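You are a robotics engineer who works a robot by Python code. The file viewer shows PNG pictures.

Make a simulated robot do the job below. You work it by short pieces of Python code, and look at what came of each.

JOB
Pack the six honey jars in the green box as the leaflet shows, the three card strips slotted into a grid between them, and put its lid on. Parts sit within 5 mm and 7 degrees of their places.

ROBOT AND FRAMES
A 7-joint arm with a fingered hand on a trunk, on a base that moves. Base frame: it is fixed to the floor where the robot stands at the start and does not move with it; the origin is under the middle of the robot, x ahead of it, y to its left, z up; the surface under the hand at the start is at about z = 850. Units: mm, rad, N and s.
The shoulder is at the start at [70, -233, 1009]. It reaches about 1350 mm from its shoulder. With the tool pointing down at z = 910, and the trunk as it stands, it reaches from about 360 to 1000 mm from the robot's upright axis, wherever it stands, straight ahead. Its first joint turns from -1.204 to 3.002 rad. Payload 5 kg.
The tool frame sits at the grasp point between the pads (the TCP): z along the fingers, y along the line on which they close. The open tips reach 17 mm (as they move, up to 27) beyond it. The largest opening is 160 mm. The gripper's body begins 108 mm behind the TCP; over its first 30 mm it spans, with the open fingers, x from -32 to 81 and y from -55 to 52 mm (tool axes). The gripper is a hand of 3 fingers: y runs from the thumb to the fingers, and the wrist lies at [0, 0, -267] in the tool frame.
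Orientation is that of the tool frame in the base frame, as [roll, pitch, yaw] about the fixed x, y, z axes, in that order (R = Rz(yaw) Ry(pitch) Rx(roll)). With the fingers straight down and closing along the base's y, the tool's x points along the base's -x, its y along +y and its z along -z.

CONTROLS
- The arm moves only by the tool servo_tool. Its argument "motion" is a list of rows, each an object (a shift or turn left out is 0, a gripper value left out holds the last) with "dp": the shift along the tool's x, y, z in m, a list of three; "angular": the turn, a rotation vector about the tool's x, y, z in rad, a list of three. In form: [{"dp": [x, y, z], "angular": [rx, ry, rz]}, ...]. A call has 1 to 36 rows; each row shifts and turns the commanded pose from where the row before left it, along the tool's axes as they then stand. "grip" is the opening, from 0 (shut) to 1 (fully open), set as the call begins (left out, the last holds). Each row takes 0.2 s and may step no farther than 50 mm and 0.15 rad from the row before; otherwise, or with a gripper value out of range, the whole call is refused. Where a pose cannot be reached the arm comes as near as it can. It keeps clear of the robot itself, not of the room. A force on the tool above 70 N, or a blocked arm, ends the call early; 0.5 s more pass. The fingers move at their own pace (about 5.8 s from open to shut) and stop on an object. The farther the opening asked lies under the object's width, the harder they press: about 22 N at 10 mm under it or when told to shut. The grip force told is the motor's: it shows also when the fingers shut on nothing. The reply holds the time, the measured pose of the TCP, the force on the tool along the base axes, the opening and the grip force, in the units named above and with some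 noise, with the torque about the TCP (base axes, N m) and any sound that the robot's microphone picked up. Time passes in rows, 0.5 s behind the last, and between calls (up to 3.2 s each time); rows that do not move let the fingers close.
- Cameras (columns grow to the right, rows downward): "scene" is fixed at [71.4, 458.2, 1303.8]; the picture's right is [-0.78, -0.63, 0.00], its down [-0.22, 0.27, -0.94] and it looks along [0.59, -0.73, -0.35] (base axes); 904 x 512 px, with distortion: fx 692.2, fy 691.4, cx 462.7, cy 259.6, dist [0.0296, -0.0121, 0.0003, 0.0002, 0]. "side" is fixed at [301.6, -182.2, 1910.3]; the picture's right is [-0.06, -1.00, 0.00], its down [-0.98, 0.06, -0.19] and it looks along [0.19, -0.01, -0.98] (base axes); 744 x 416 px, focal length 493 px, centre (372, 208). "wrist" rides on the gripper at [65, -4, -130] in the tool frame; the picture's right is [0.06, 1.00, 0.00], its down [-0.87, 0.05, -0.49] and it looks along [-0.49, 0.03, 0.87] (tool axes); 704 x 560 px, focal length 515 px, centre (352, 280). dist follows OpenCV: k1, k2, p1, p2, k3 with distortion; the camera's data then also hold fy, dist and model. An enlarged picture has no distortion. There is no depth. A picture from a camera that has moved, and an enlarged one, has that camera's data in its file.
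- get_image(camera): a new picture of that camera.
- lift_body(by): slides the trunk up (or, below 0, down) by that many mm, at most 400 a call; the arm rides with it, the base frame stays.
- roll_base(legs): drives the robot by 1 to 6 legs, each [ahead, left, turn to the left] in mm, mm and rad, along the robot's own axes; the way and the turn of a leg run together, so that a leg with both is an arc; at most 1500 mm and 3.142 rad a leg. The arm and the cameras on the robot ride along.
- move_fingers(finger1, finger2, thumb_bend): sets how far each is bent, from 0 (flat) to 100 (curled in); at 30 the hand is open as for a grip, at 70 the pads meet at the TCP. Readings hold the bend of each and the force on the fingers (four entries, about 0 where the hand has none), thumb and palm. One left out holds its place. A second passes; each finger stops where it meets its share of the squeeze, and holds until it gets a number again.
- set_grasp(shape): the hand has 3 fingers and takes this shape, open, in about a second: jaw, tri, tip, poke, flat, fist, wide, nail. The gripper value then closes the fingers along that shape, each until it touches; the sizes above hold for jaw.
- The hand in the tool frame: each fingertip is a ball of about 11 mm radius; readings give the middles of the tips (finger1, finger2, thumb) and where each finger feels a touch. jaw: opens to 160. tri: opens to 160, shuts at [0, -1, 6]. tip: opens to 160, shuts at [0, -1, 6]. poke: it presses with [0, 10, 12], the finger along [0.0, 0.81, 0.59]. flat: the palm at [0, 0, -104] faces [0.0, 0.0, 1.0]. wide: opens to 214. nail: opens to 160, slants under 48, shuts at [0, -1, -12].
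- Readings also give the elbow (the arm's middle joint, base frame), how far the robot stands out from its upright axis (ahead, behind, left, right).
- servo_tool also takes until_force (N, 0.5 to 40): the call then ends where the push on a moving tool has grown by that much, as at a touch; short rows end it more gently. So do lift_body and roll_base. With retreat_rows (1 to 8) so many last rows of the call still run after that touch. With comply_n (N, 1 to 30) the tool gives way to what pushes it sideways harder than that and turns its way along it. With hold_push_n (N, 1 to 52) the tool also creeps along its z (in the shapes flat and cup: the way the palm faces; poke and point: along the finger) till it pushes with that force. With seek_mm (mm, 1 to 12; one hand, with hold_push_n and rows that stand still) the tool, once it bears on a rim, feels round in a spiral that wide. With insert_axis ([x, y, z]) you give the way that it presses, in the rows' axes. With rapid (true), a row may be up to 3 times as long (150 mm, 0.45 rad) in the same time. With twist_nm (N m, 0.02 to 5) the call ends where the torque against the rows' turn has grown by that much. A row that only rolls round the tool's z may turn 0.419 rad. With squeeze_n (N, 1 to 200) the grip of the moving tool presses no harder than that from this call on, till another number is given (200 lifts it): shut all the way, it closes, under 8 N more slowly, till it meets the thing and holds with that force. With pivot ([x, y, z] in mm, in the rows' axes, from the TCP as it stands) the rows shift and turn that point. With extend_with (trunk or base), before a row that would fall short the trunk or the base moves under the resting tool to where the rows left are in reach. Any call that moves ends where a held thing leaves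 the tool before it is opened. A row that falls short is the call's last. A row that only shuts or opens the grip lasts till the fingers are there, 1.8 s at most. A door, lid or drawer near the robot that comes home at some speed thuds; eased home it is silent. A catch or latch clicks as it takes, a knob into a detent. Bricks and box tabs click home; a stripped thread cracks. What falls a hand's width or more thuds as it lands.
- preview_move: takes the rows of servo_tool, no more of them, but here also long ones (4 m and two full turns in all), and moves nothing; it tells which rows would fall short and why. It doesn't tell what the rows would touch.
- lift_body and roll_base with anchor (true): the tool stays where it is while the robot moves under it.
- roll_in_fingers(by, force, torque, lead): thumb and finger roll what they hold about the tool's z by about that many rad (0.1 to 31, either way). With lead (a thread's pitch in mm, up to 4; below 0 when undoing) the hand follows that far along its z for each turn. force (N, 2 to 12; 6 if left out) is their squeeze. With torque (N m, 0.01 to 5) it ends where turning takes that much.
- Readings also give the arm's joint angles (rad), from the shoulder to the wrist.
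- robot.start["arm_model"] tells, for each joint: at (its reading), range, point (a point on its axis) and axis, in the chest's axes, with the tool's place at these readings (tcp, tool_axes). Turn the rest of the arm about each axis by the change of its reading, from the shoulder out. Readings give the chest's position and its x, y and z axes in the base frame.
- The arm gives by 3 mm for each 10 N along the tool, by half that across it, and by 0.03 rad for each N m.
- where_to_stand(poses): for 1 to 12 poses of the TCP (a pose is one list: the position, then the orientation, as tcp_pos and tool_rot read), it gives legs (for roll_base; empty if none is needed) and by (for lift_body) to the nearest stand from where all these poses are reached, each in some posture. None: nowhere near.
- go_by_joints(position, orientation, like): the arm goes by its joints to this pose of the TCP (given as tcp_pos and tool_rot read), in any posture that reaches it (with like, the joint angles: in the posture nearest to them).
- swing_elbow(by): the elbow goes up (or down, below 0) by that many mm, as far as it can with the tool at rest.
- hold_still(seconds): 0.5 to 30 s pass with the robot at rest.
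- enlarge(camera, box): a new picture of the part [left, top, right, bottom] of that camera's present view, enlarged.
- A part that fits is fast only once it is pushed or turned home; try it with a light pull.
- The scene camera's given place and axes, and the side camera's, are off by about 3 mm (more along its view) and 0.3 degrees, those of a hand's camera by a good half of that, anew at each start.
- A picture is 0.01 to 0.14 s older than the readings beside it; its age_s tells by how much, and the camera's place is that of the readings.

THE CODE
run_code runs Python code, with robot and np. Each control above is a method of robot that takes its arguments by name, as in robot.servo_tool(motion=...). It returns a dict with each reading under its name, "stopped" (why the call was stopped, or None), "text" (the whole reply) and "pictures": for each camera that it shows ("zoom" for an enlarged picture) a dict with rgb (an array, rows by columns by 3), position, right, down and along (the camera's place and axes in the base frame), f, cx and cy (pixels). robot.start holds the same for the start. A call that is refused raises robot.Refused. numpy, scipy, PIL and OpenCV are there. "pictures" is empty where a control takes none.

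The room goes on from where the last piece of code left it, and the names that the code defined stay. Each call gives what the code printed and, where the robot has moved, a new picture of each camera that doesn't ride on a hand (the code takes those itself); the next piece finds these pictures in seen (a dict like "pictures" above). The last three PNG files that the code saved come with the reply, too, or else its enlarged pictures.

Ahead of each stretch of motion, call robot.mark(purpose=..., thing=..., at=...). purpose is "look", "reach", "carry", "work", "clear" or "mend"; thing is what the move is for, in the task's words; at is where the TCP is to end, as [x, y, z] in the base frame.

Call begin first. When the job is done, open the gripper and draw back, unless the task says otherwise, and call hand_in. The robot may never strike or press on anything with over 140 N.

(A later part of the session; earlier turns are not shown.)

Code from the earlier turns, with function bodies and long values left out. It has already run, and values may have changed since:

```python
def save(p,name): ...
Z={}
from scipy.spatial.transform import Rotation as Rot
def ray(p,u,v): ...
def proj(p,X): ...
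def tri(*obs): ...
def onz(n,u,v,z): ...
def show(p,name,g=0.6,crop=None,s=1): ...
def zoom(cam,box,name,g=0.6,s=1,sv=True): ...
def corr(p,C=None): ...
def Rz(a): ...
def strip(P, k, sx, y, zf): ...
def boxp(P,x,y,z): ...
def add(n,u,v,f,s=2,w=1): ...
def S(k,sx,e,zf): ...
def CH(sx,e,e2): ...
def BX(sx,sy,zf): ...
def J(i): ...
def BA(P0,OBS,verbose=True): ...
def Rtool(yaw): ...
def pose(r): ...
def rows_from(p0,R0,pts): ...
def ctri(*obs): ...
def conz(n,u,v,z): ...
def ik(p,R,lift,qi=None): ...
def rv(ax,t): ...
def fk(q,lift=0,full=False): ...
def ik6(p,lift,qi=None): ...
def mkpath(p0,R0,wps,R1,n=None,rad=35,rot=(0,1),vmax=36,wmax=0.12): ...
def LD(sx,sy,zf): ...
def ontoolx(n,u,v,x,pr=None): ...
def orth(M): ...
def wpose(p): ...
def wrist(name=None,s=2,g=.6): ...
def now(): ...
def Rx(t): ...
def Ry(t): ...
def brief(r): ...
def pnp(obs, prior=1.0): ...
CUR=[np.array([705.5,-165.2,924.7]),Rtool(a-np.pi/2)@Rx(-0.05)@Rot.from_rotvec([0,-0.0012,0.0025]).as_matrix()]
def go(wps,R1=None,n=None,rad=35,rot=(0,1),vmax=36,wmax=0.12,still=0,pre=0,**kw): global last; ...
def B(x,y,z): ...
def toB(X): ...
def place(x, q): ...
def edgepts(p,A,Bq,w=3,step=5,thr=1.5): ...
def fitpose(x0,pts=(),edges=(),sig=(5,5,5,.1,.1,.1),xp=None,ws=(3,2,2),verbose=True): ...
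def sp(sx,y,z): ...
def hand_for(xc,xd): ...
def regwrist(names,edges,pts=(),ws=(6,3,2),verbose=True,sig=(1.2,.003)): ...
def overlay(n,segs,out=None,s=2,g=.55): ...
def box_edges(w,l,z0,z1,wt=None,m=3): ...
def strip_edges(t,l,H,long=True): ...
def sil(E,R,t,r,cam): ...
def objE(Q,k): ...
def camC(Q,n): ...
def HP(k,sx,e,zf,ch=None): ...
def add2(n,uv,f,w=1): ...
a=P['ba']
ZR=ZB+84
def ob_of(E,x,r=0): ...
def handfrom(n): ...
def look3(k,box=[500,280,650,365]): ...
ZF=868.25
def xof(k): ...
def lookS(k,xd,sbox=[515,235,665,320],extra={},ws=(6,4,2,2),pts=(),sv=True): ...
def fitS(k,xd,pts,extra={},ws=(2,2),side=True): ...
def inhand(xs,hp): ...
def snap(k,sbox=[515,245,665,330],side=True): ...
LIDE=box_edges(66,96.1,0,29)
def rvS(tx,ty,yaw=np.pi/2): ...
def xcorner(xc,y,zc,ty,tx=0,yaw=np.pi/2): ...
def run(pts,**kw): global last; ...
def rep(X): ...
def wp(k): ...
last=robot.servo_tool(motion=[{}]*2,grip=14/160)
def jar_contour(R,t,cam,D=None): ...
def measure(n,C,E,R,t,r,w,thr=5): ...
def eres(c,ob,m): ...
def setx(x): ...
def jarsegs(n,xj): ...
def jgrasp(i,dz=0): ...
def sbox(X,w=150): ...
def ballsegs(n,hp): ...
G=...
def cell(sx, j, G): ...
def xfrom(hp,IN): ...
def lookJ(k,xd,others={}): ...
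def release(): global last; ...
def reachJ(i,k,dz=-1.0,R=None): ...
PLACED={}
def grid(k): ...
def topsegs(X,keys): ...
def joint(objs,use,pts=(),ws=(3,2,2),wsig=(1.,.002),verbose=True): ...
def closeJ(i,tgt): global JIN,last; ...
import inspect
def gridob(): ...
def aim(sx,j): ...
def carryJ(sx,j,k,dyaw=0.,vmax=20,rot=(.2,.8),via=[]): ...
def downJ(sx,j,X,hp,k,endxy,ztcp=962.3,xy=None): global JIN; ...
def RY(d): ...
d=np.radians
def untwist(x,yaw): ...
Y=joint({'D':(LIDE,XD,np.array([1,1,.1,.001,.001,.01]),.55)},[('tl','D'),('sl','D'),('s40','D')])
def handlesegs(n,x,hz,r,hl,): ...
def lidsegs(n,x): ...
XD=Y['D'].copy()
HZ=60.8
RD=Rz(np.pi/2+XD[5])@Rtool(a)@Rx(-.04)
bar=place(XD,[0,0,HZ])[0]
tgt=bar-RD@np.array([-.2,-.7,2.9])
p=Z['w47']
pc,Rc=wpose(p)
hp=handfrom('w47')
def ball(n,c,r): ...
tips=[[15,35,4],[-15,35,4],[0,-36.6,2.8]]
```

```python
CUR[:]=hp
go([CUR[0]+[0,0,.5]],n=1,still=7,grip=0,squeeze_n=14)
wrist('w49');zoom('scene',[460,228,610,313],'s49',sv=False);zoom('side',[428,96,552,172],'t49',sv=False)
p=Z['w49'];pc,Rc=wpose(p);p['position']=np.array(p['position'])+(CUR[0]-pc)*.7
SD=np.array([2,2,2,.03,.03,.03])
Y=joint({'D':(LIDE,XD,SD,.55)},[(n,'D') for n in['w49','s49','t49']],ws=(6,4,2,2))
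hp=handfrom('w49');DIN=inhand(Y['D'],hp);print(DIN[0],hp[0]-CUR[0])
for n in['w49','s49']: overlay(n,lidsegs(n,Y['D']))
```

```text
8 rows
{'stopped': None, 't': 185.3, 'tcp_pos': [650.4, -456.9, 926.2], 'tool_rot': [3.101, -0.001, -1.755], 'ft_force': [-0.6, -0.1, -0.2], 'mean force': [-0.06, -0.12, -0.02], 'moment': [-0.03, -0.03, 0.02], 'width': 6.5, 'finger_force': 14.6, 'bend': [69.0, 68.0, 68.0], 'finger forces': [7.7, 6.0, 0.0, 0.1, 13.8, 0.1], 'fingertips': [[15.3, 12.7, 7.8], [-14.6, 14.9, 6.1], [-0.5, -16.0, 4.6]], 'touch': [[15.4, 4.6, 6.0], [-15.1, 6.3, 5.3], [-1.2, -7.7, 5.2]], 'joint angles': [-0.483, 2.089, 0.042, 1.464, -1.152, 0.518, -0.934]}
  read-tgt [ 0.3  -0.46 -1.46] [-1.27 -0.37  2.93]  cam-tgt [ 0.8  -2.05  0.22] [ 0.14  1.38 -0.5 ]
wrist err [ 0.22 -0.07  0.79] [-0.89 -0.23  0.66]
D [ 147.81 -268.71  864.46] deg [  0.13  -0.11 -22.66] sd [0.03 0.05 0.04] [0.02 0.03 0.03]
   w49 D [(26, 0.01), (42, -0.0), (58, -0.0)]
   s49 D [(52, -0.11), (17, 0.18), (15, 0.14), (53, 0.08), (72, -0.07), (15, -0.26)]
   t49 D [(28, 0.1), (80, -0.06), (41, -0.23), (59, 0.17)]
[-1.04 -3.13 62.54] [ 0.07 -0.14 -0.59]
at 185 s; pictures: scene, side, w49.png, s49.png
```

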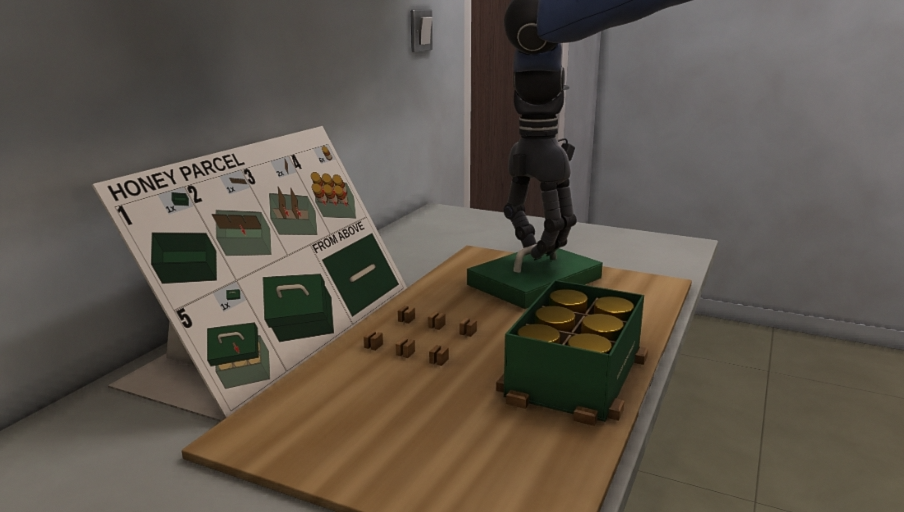

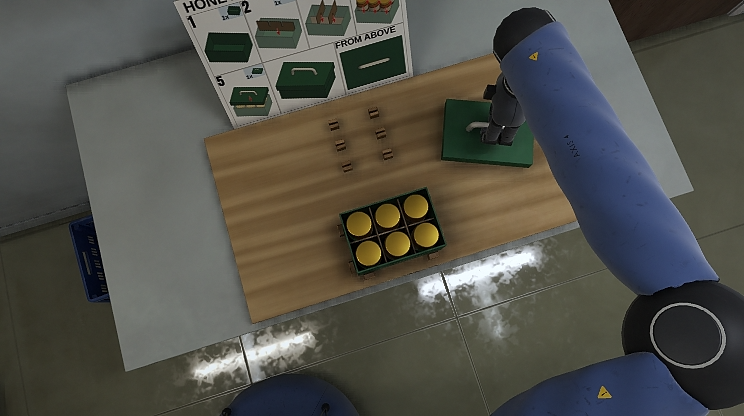

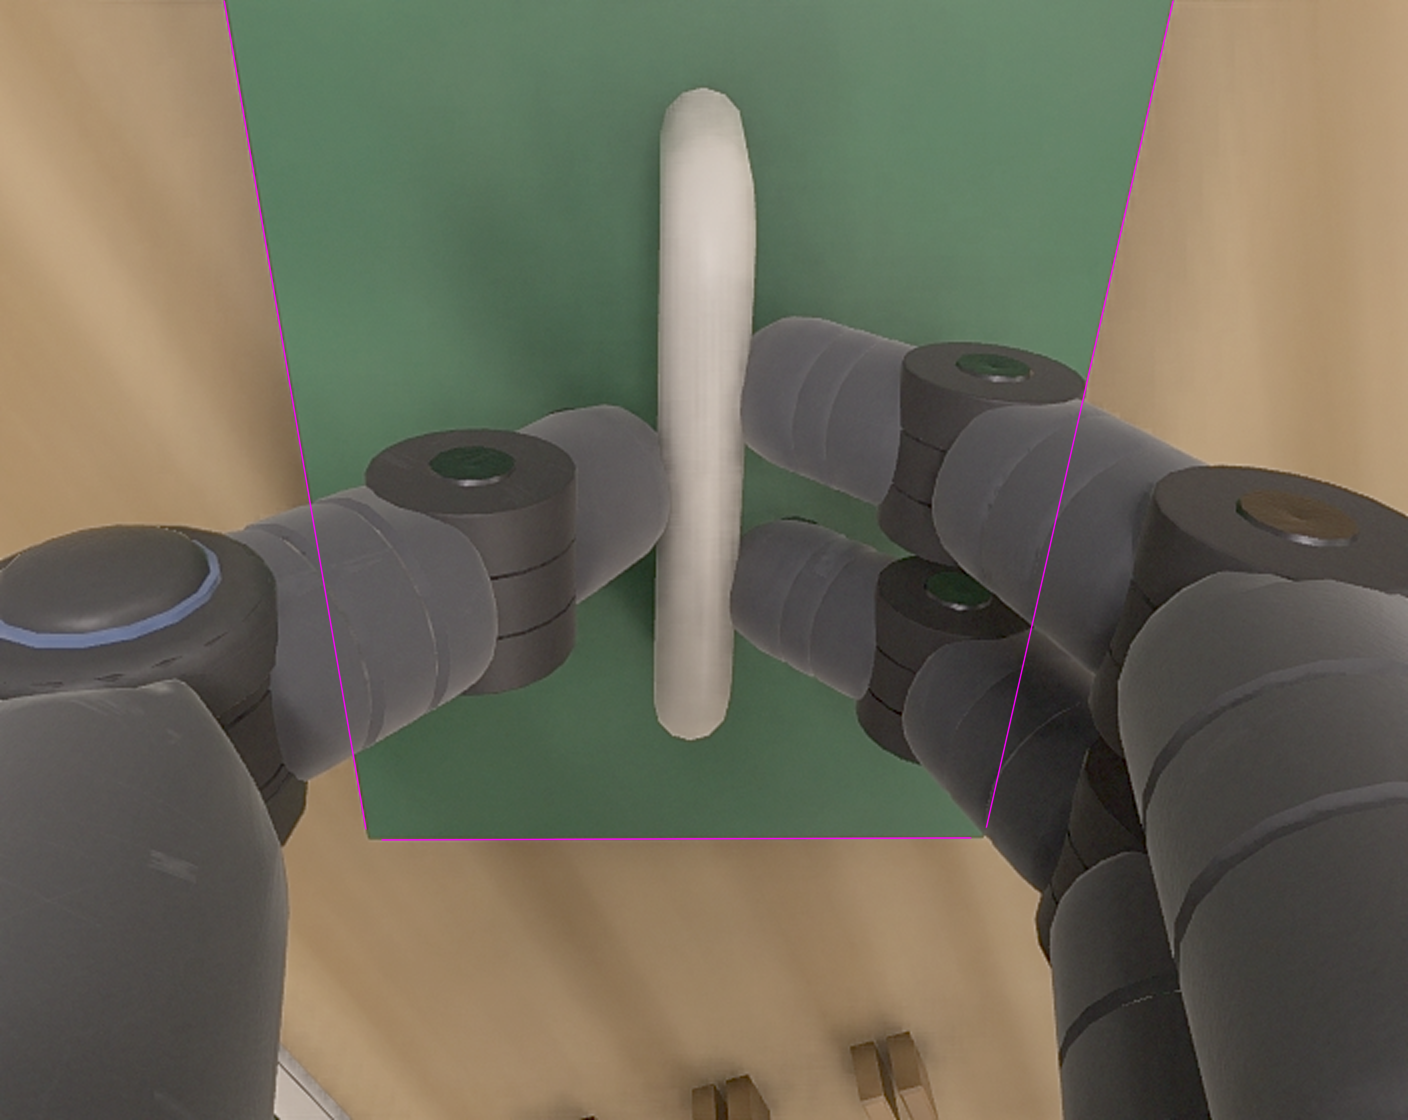

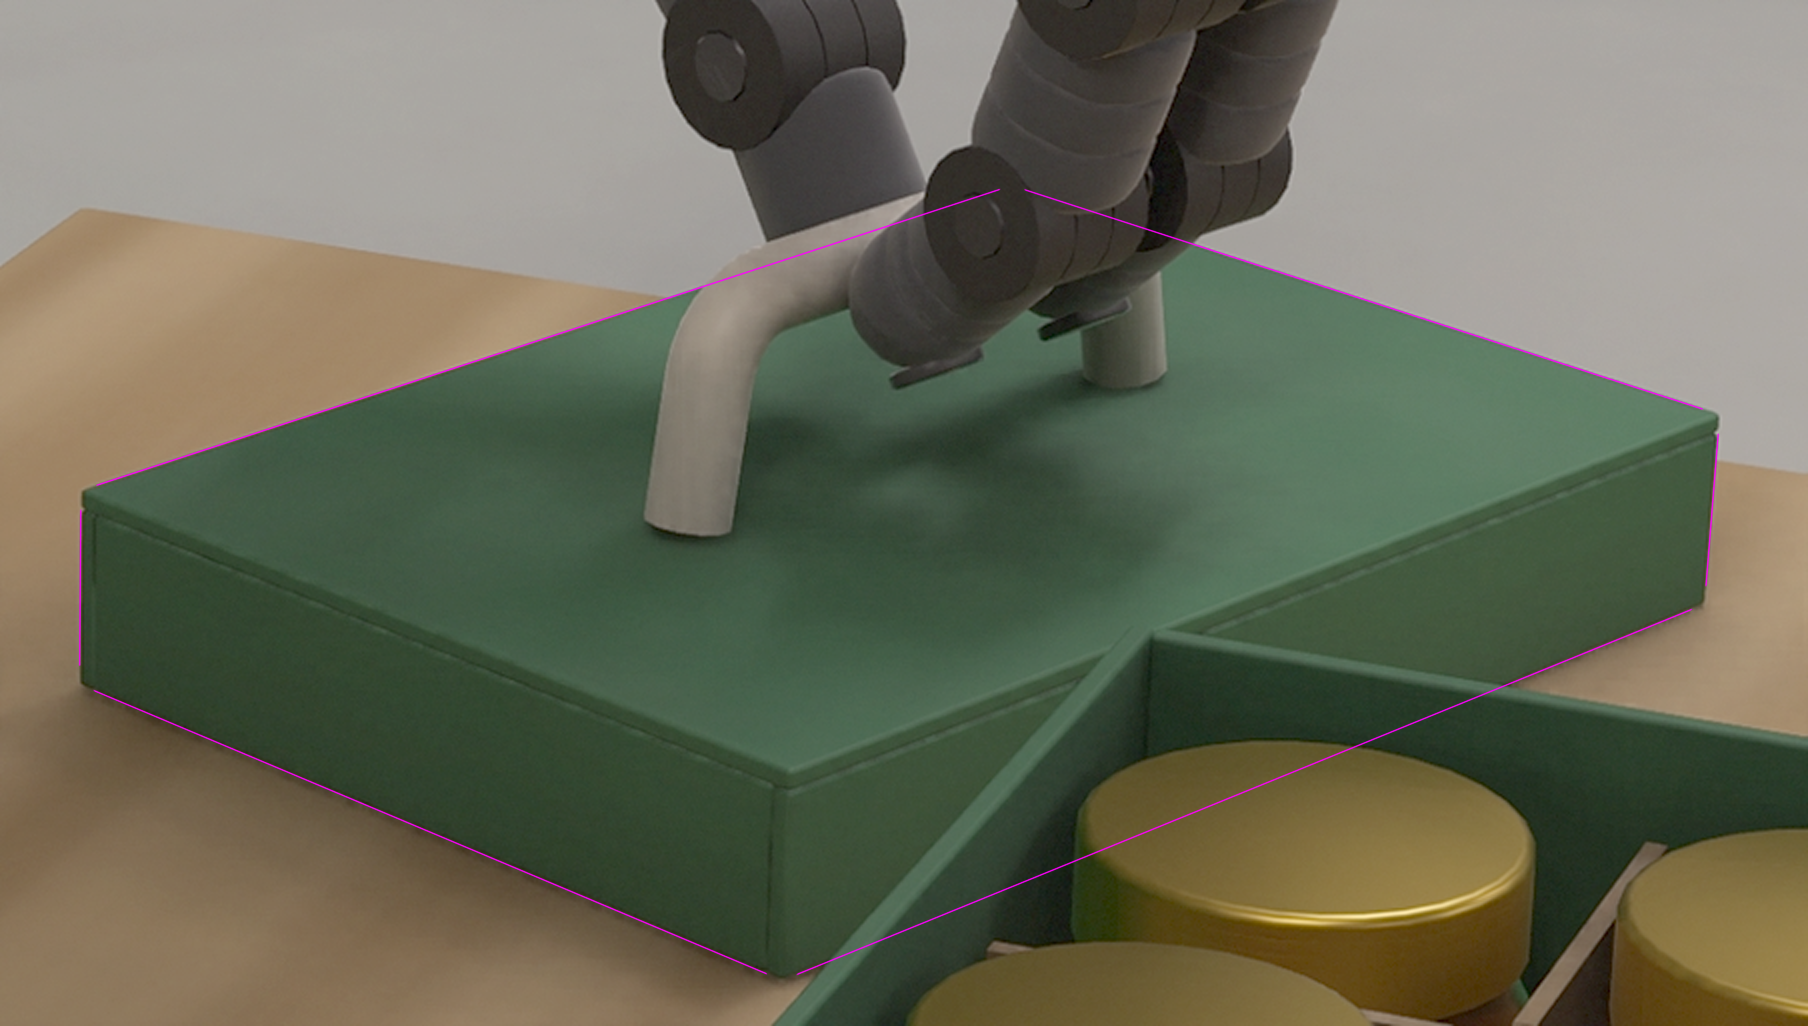

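```python
CUR[:]=hp;xc=Y['D'].copy();bx=G['box']
def lidat(z,dx=0,dy=0): return np.r_[bx[0]+dx,bx[1]+dy,z,0,0,bx[5]]
p1,R1=hand_for(xc,lidat(ZR+8));pa,_=hand_for(xc,lidat(ZR+30))
robot.mark(purpose='carry',thing='lid',at=hand_for(xc,lidat(ZR-26))[0].tolist())
go([np.r_[CUR[0][:2],pa[2]],pa,p1],R1,rad=[40,14],vmax=19,rot=(.2,.85))
def lookD(k,x0,ws=(8,5,3,2,2)):
    w,s,t='w%d'%k,'s%d'%k,'t%d'%k
    wrist(w);zoom('scene',[470,250,680,369],s,sv=False);zoom('side',[322,170,466,282],t,sv=False)
    p=Z[w];pc,Rc=wpose(p);p['position']=np.array(p['position'])+(CUR[0]-pc)*.6
    Y=joint({'D':(LIDE,x0,SD,.55)},[(n,'D') for n in[w,s,t]],ws=ws)
    hp=handfrom(w);IN=inhand(Y['D'],hp);print('in hand',IN[0],np.degrees(Rot.from_matrix(DIN[1].T@IN[1]).as_rotvec()),'hand-CUR',hp[0]-CUR[0])
    for n in[w,s,t]: overlay(n,lidsegs(n,Y['D']))
    return Y['D'],hp
xl,hp=lookD(50,lidat(ZR+8))
```

```text
29 rows
{'stopped': None, 't': 191.4, 'tcp_pos': [442.4, -230.7, 1021.2], 'tool_rot': [3.098, -0.001, -1.358], 'ft_force': [0.6, -0.3, -0.2], 'moment': [0.01, 0.02, -0.03], 'width': 6.4, 'finger_force': 13.9, 'bend': [69.0, 69.0, 68.0], 'finger forces': [7.3, 6.9, 0.0, 0.1, 14.4, 0.1], 'fingertips': [[15.3, 12.7, 7.8], [-14.9, 12.8, 5.3], [-0.5, -16.0, 4.6]], 'touch': [[15.7, 4.7, 5.7], [-14.9, 4.9, 4.8], [-0.1, -6.6, 4.8]], 'joint angles': [-0.051, 2.171, 0.012, 2.196, -1.194, 0.475, -0.744]}
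  read-tgt [0.62 0.56 2.31] [-2.95 -3.52  2.22]  cam-tgt [ 1.23 -0.36  1.76] [-3.18 -3.67 -0.86]
wrist err [ 0.66  0.6  -0.83] [-1.49  0.12 -0.07]
D [ -0.22   2.98 958.1 ] deg [ 2.13 -0.02 -0.65] sd [0.03 0.08 0.05] [0.02 0.04 0.02]
   w50 D [(27, -0.03), (42, 0.02), (59, -0.0)]
   s50 D [(32, 0.05), (25, 0.01), (14, 0.01), (59, 0.03), (75, -0.08), (16, 0.19)]
   t50 D [(9, 1.37), (11, -0.12), (38, -0.08)]
in hand [-3.19 -3.57 62.55] [ 1.83 -0.21 -0.76] hand-CUR [-0.19 -0.02  1.85]
at 191 s; pictures: scene, side, w50.png, s50.png, t50.png
```

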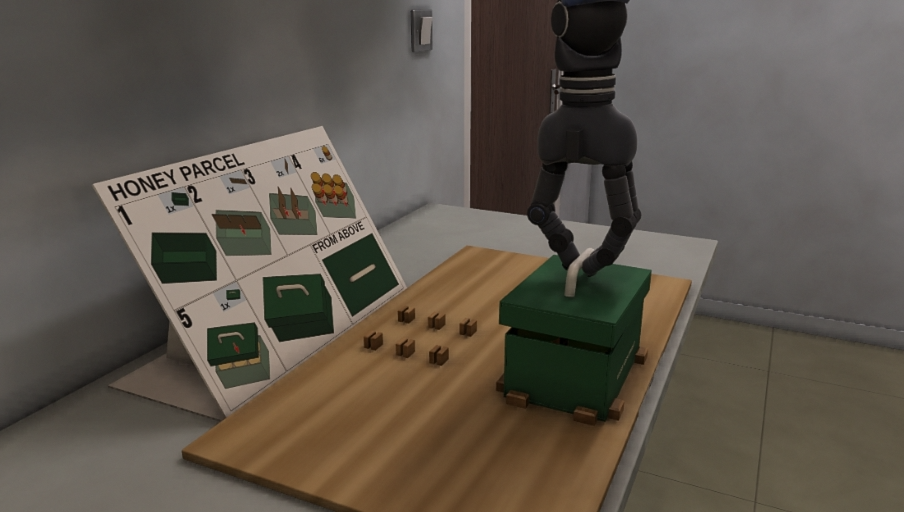

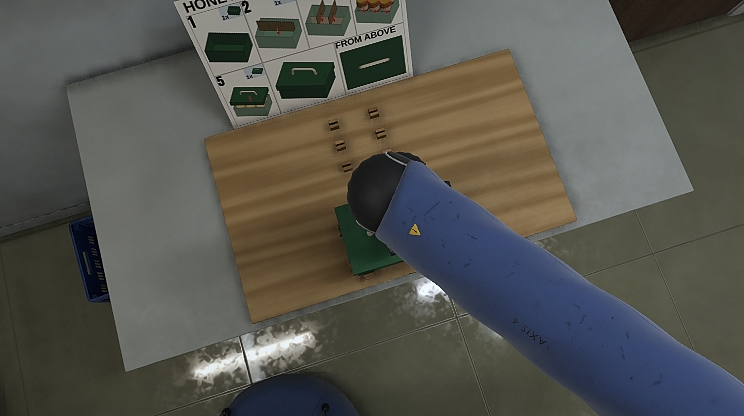

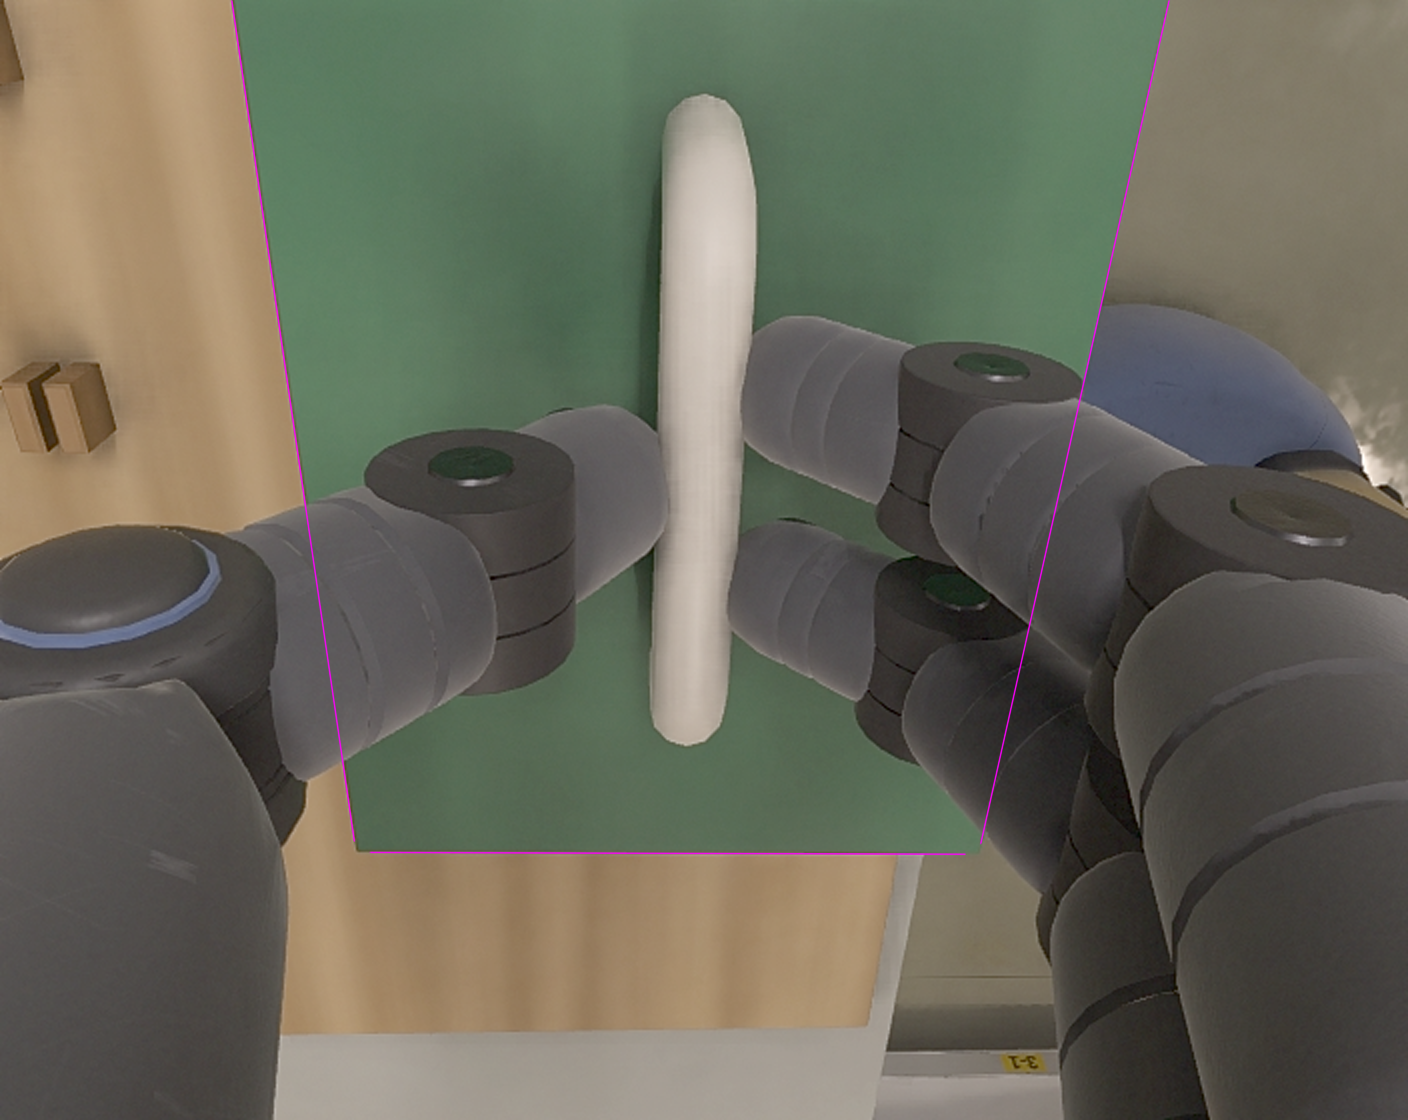

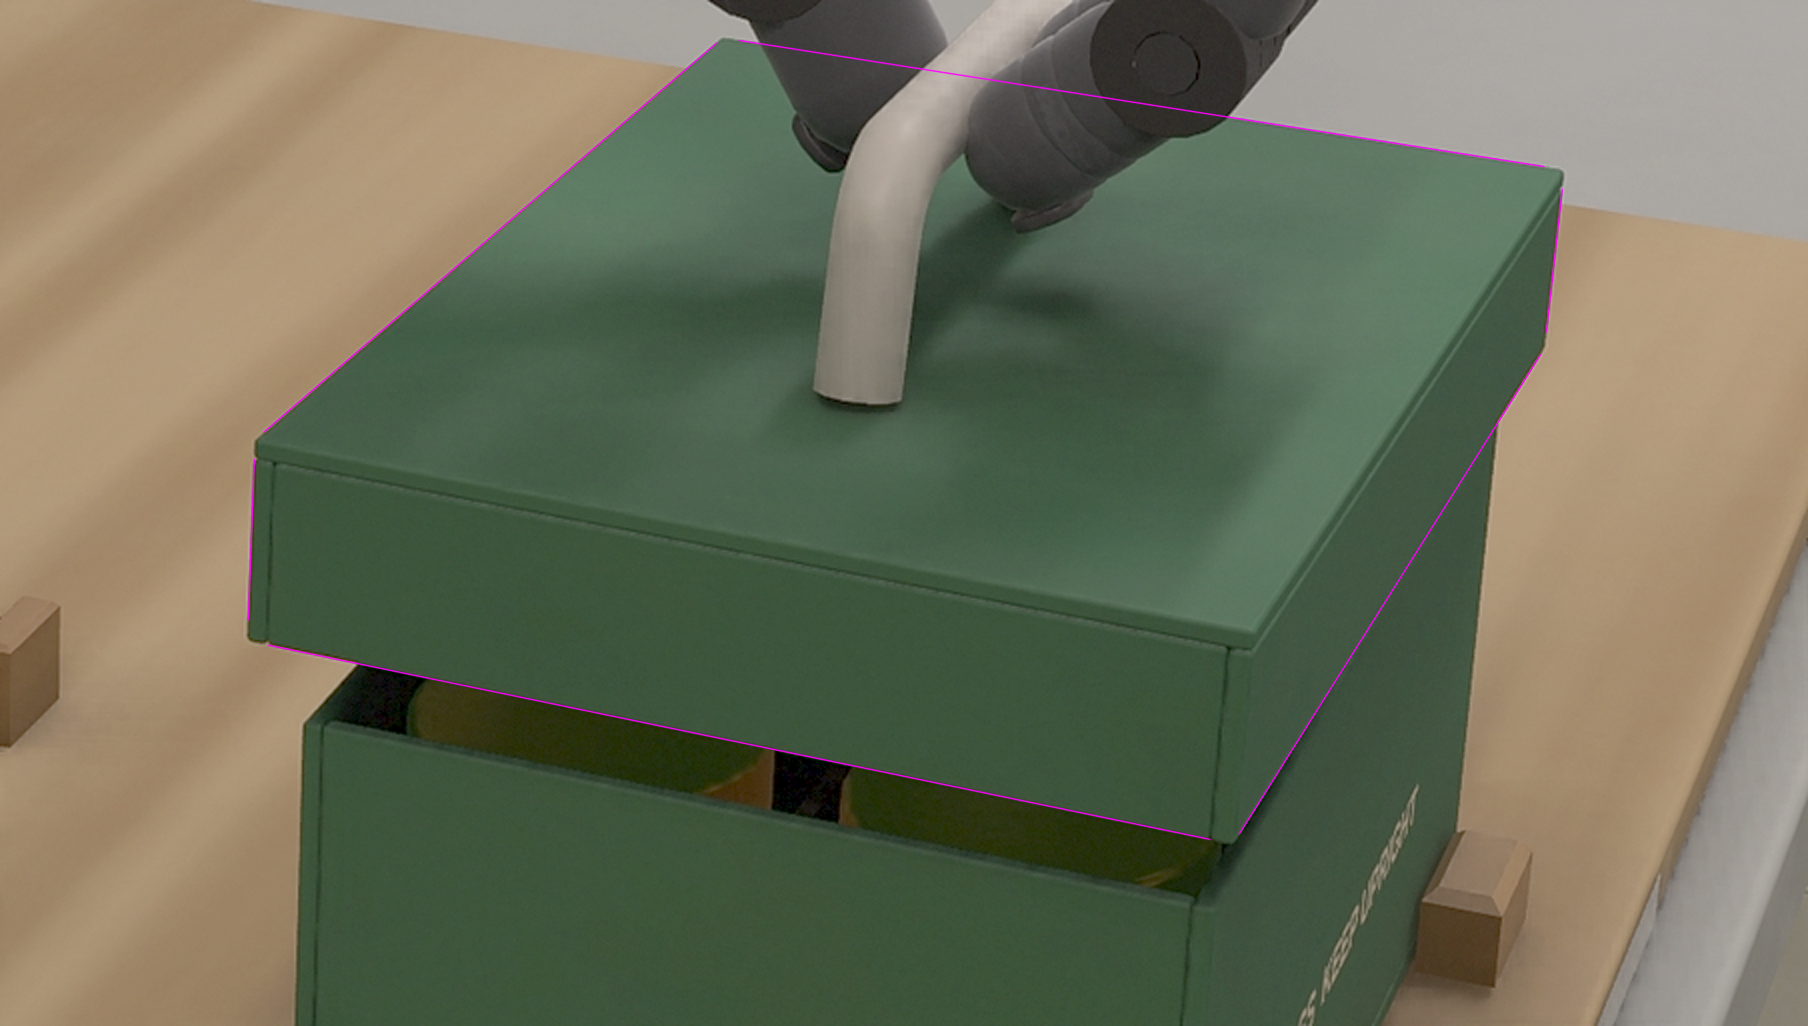

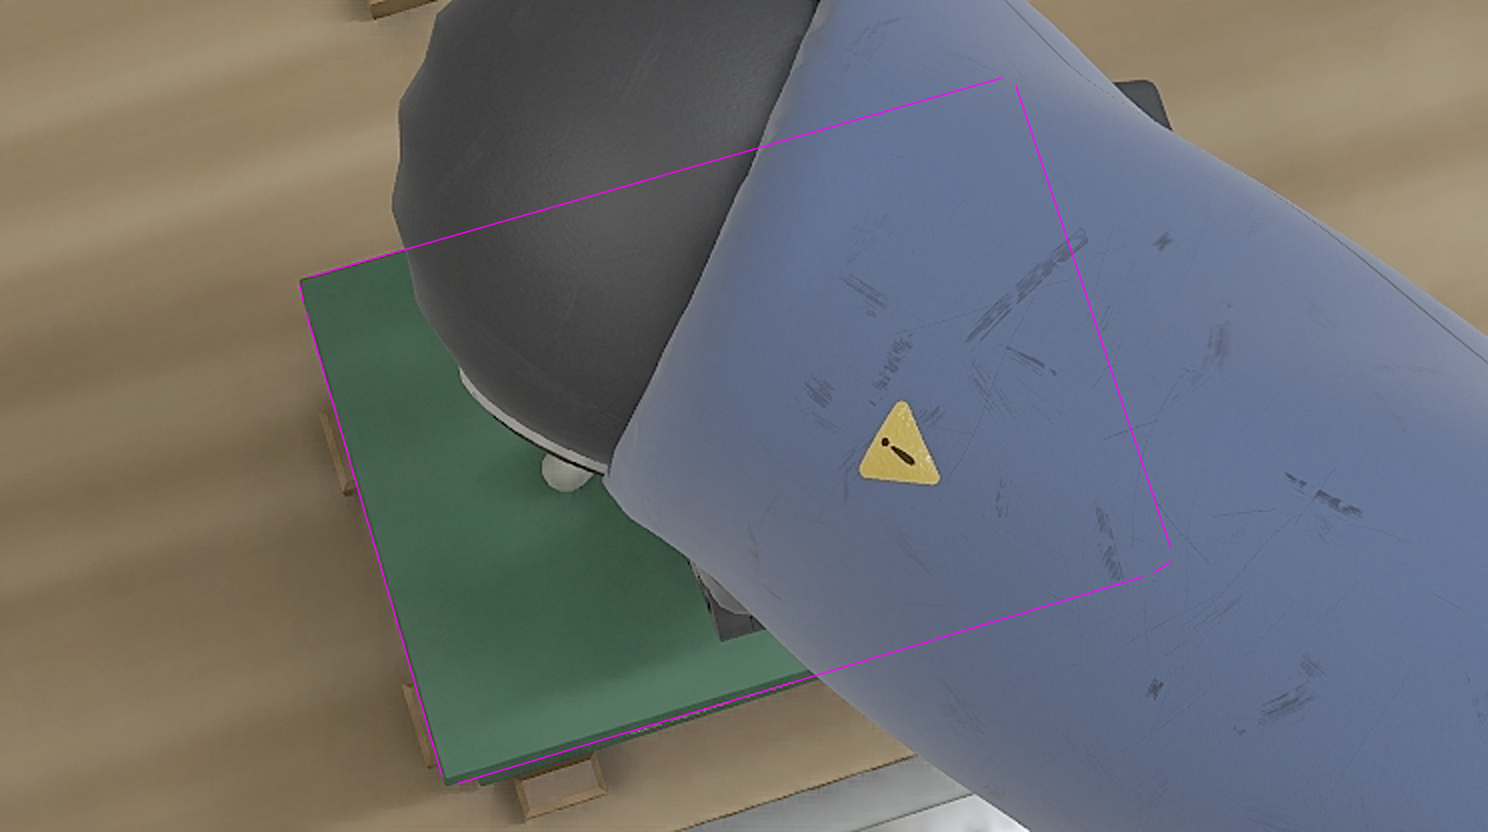

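```python
CUR[:]=hp;DIN=inhand(xl,hp)
p1,R1=hand_for(xl,lidat(ZR+2.5))
go([p1],R1,vmax=4,rot=(0,.8))
xl,hp=lookD(51,lidat(ZR+2.5),ws=(5,3,2,2))
def gaps(x):
    Rb=Rot.from_rotvec(bx[3:]).as_matrix()
    for sx in(1,-1):
        for sy in(1,-1):
            q=Rb.T@(toB(place(x,[63*sx,93.1*sy,0])[0])-bx[:3]);print(sx,sy,'gap x %.2f y %.2f  over rim %.2f'%(q[0]*sx-61.5,q[1]*sy-91.5,q[2]-84))
gaps(xl)
```

```text
2 rows
{'stopped': None, 't': 192.1, 'tcp_pos': [442.5, -231.6, 1013.9], 'tool_rot': [3.099, -0.039, -1.339], 'ft_force': [0.6, -0.3, 0.3], 'moment': [-0.02, 0.02, -0.01], 'width': 6.4, 'finger_force': 14.0, 'bend': [69.0, 69.0, 68.0], 'finger forces': [7.4, 7.0, 0.1, 0.0, 14.4, 0.0], 'fingertips': [[15.3, 12.7, 7.8], [-14.9, 12.8, 5.3], [-0.5, -16.0, 4.6]], 'touch': [[15.1, 5.2, 5.3], [-15.4, 5.1, 4.7], [0.8, -6.9, 4.5]], 'joint angles': [-0.077, 2.185, 0.023, 2.211, -1.19, 0.44, -0.74]}
  read-tgt [ 0.92 -0.13  0.41] [ 1.05  2.78 -3.18]  cam-tgt [ 1.1  -0.47 -0.34] [ 0.4   3.19 -4.86]
wrist err [ 0.32 -0.18 -0.11] [-1.45 -0.05 -0.81]
D [ -0.23  -0.07 950.82] deg [ 0.04 -0.08  0.4 ] sd [0.03 0.08 0.05] [0.02 0.05 0.02]
   w51 D [(27, -0.03), (42, 0.01), (59, 0.0)]
   s51 D [(29, 0.04), (9, -0.13), (14, -0.07), (61, -0.0), (80, -0.03), (15, 0.39)]
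   t51 D [(27, 1.12), (42, -0.24)]
in hand [-3.06 -3.56 62.48] [ 0.13 -0.06  0.01] hand-CUR [ 0.16 -0.29 -0.02]
1 1 gap x 1.01 y 1.42  over rim 2.81
1 -1 gap x 2.11 y 1.78  over rim 2.67
-1 1 gap x 1.99 y 0.68  over rim 2.57
-1 -1 gap x 0.89 y 2.52  over rim 2.42
at 192 s; pictures: scene, side, w51.png, s51.png, t51.png
```

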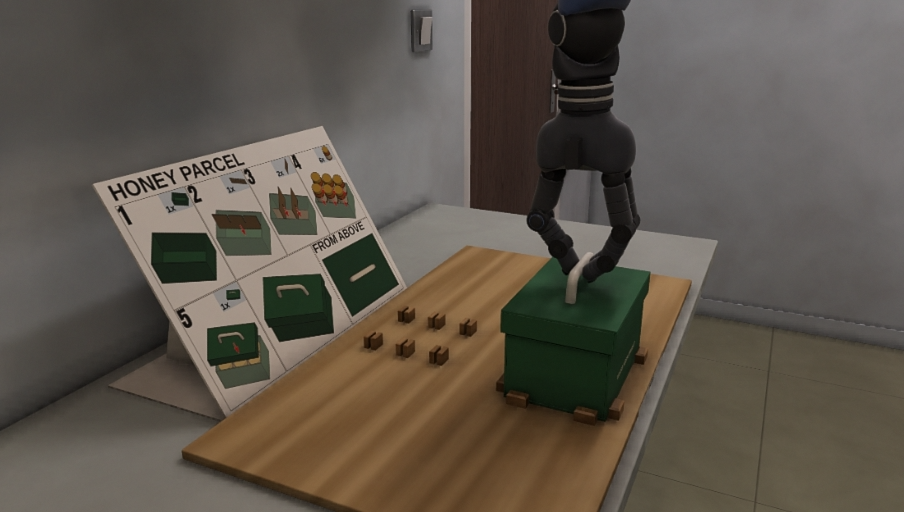

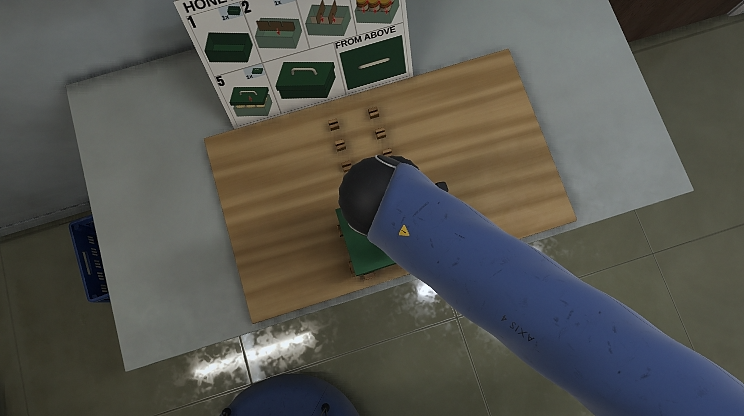

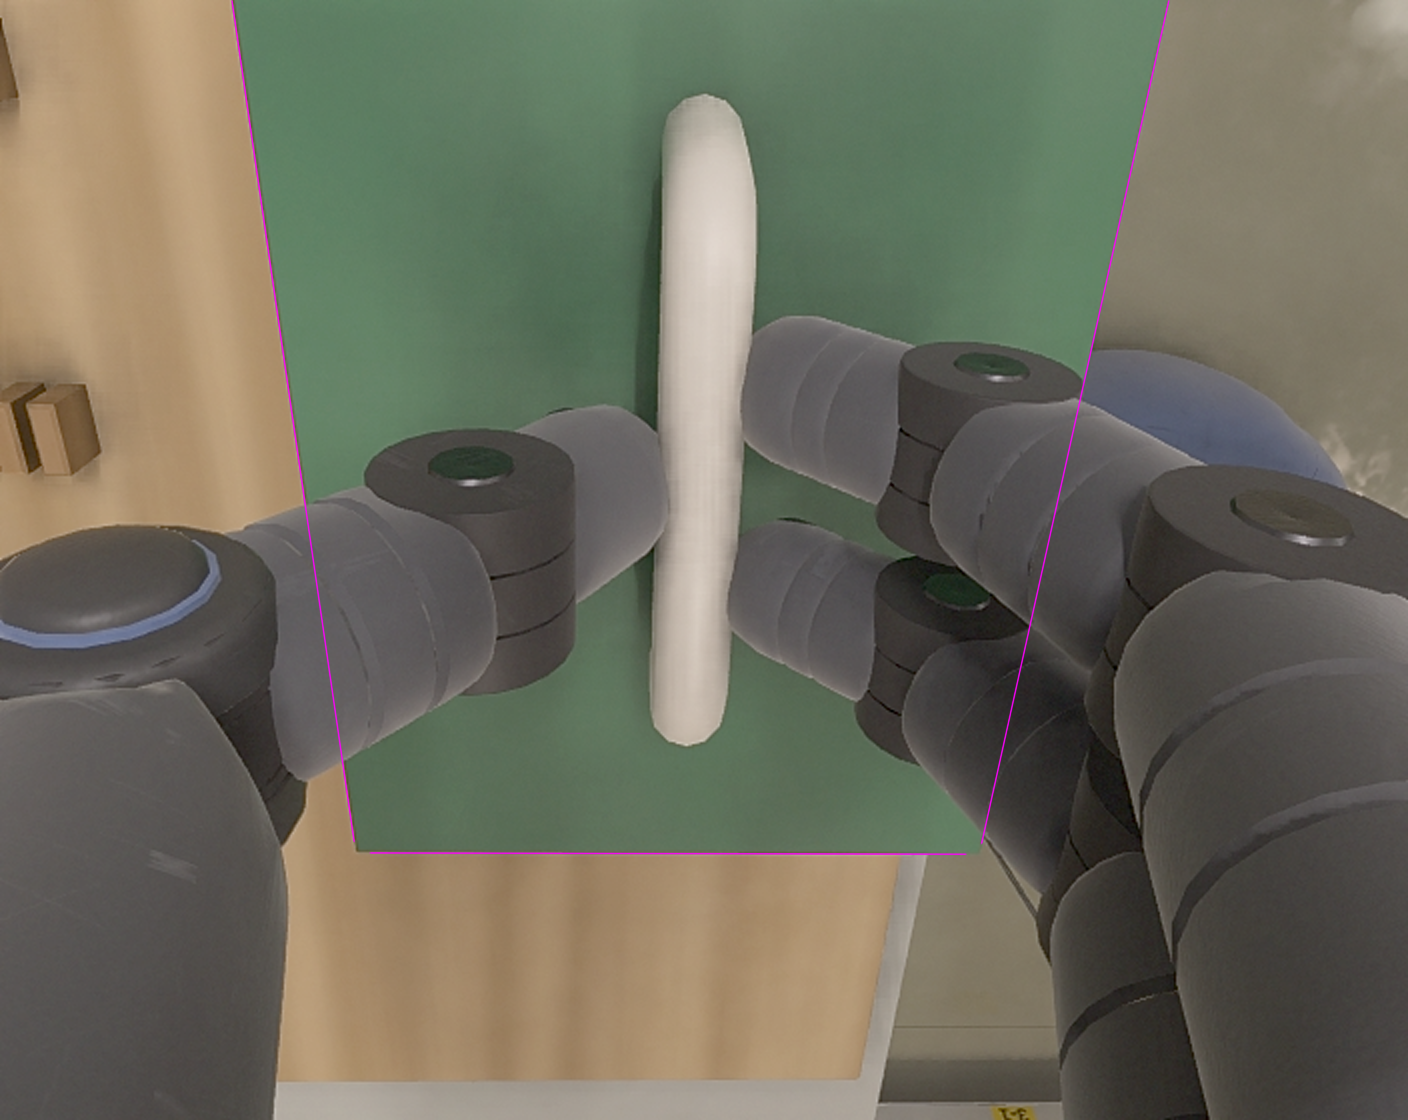

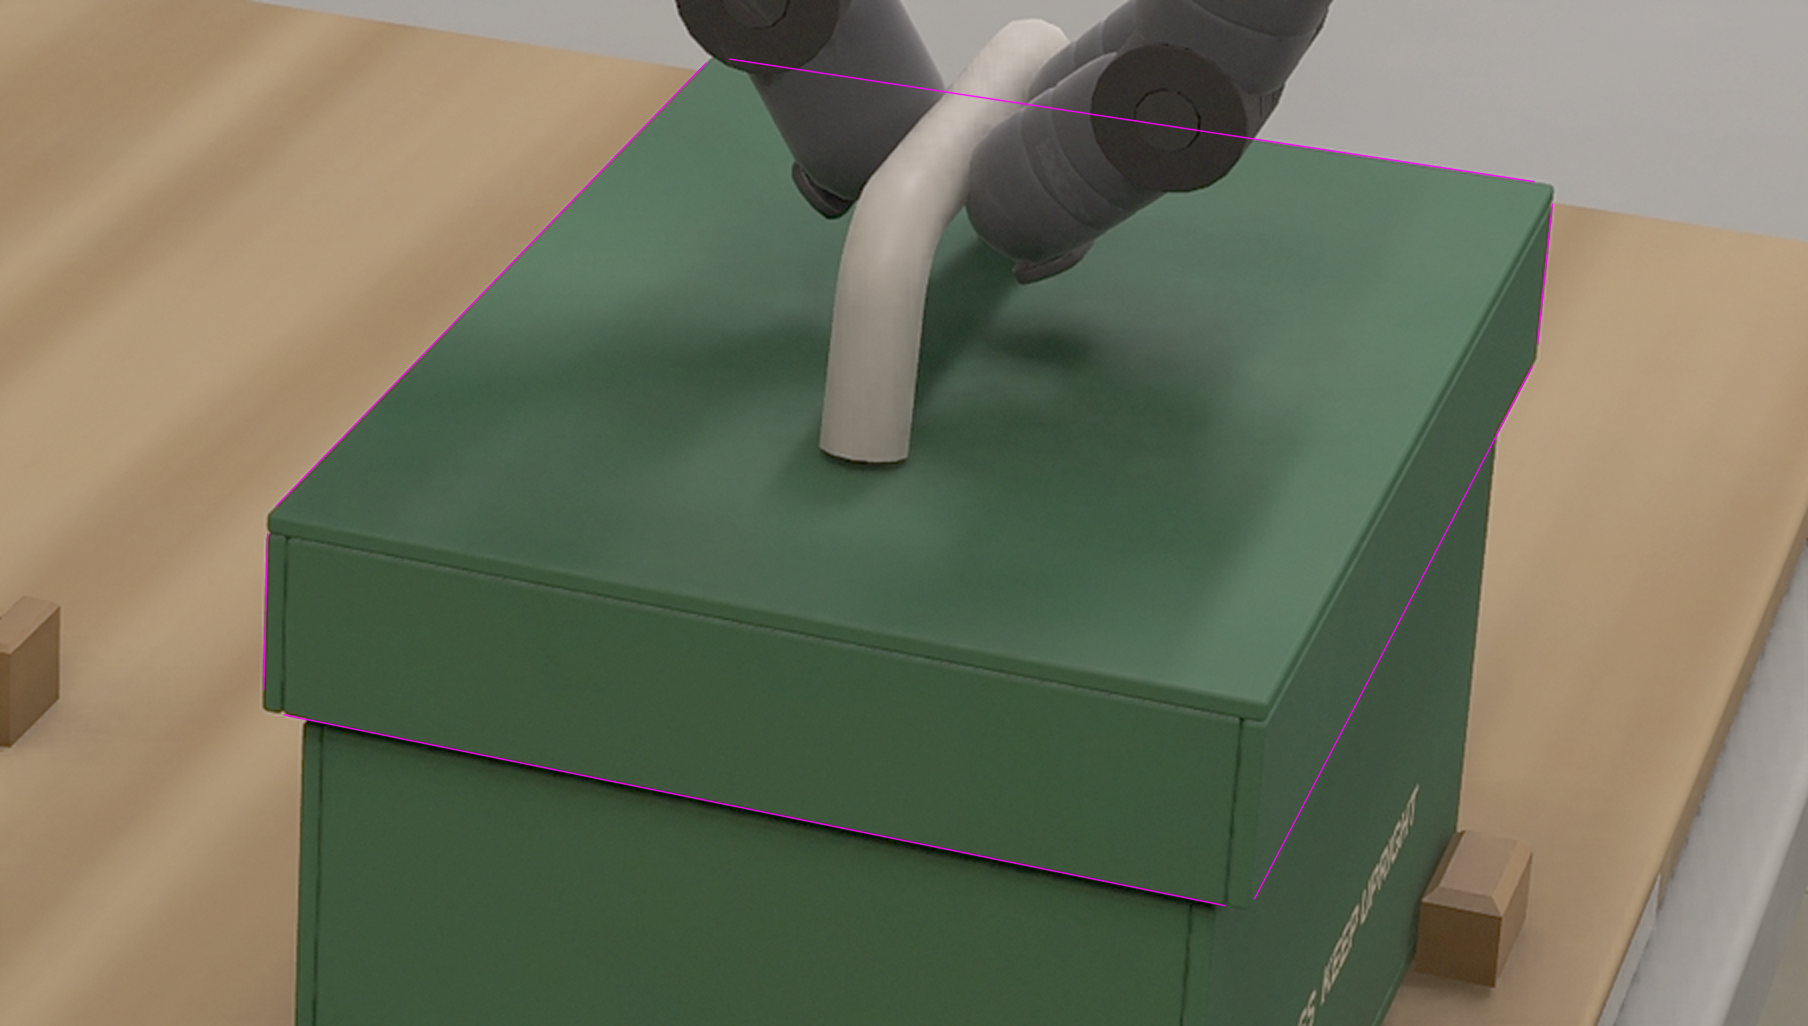

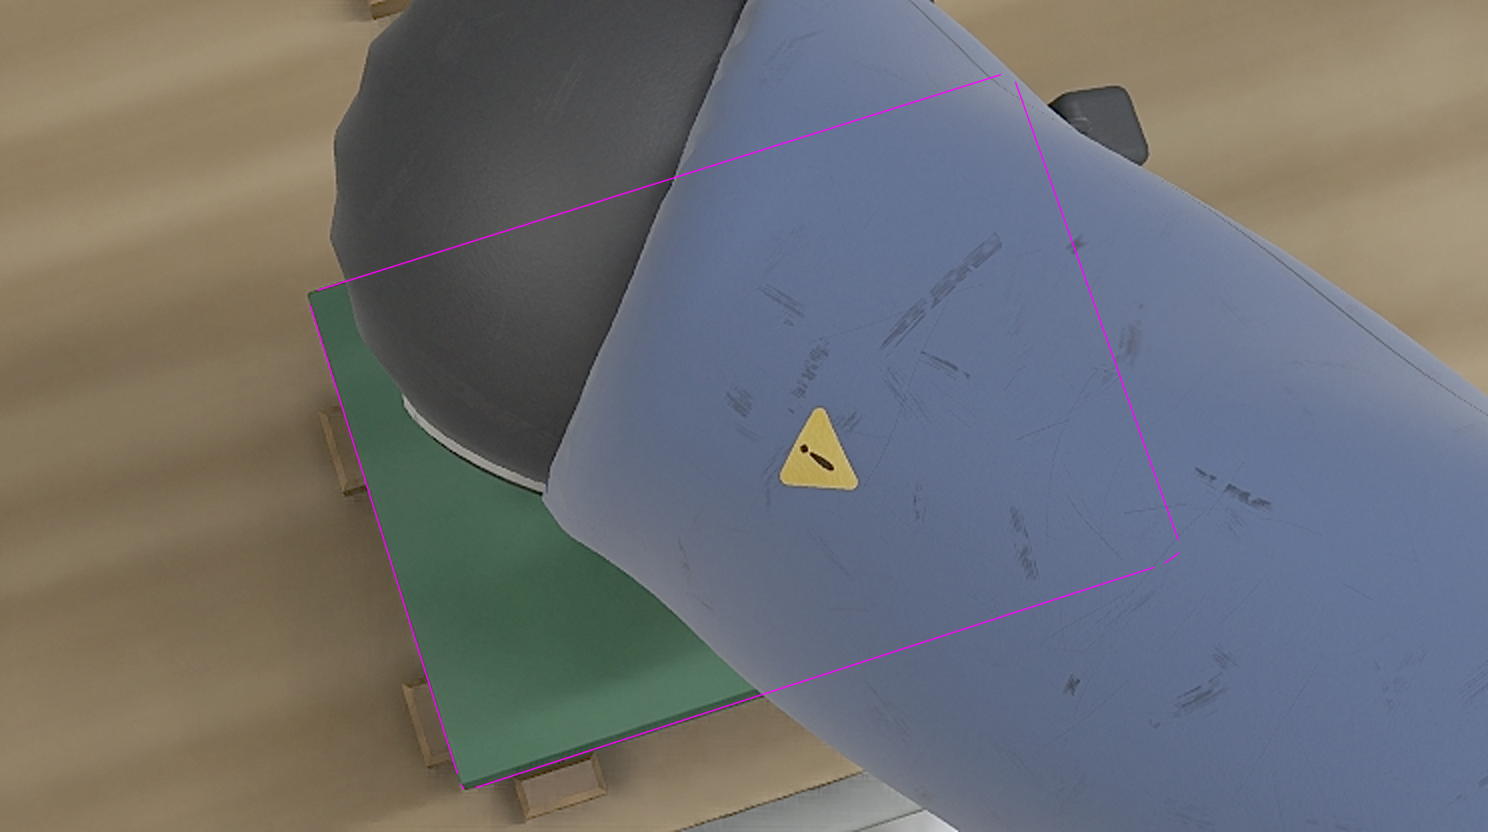

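```python
CUR[:]=hp;DIN=inhand(xl,hp)
zs=[1.6,.3,-1.2,-3,-6,-10,-14,-18,-21.5,-24,-25.5,-26.5,-27.5]
def tg(z): x=lidat(ZR+z,0,-.1);x[5]=d(.15);return x
run([hand_for(xl,tg(z)) for z in zs],until_force=3)
xl2,hp=lookD(52,xfrom(CUR,DIN) if last['stopped'] else lidat(ZR-26),ws=(6,4,2,2));gaps(xl2)
```

```text
13 rows
{'stopped': None, 't': 195.1, 'tcp_pos': [442.5, -230.6, 983.9], 'tool_rot': [3.1, -0.036, -1.347], 'ft_force': [1.0, -0.3, 1.9], 'moment': [0.03, 0.01, -0.02], 'width': 6.4, 'finger_force': 14.5, 'bend': [69.0, 69.0, 68.0], 'finger forces': [7.2, 6.9, 0.0, 0.1, 15.4, 0.0], 'fingertips': [[15.3, 12.7, 7.8], [-14.9, 12.8, 5.3], [-0.5, -16.0, 4.6]], 'touch': [[14.4, 4.9, 6.9], [-14.8, 5.2, 4.9], [0.0, -7.3, 5.2]], 'joint angles': [-0.119, 2.161, 0.021, 2.222, -1.168, 0.389, -0.712]}
wrist err [ 0.06  1.2  -0.19] [-1.79 -0.54 -0.06]
D [  0.15   1.93 922.26] deg [ 0.03 -0.01 -0.02] sd [0.03 0.08 0.05] [0.03 0.06 0.02]
   w52 D [(27, -0.0), (42, 0.0), (59, -0.01)]
   s52 D [(29, 0.03), (9, -0.08), (13, -0.09), (63, 0.12), (43, -0.08), (15, 0.04)]
   t52 D [(24, -0.14), (38, 0.08)]
in hand [-3.02 -3.56 62.31] [-0.1   0.07  0.12] hand-CUR [0.02 1.5  1.31]
1 1 gap x 2.09 y 2.96  over rim -25.85
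1 -1 gap x 1.81 y 0.24  over rim -25.96
-1 1 gap x 0.91 y 3.15  over rim -25.92
-1 -1 gap x 1.19 y 0.05  over rim -26.04
at 195 s; pictures: scene, side, w52.png, s52.png, t52.png
```

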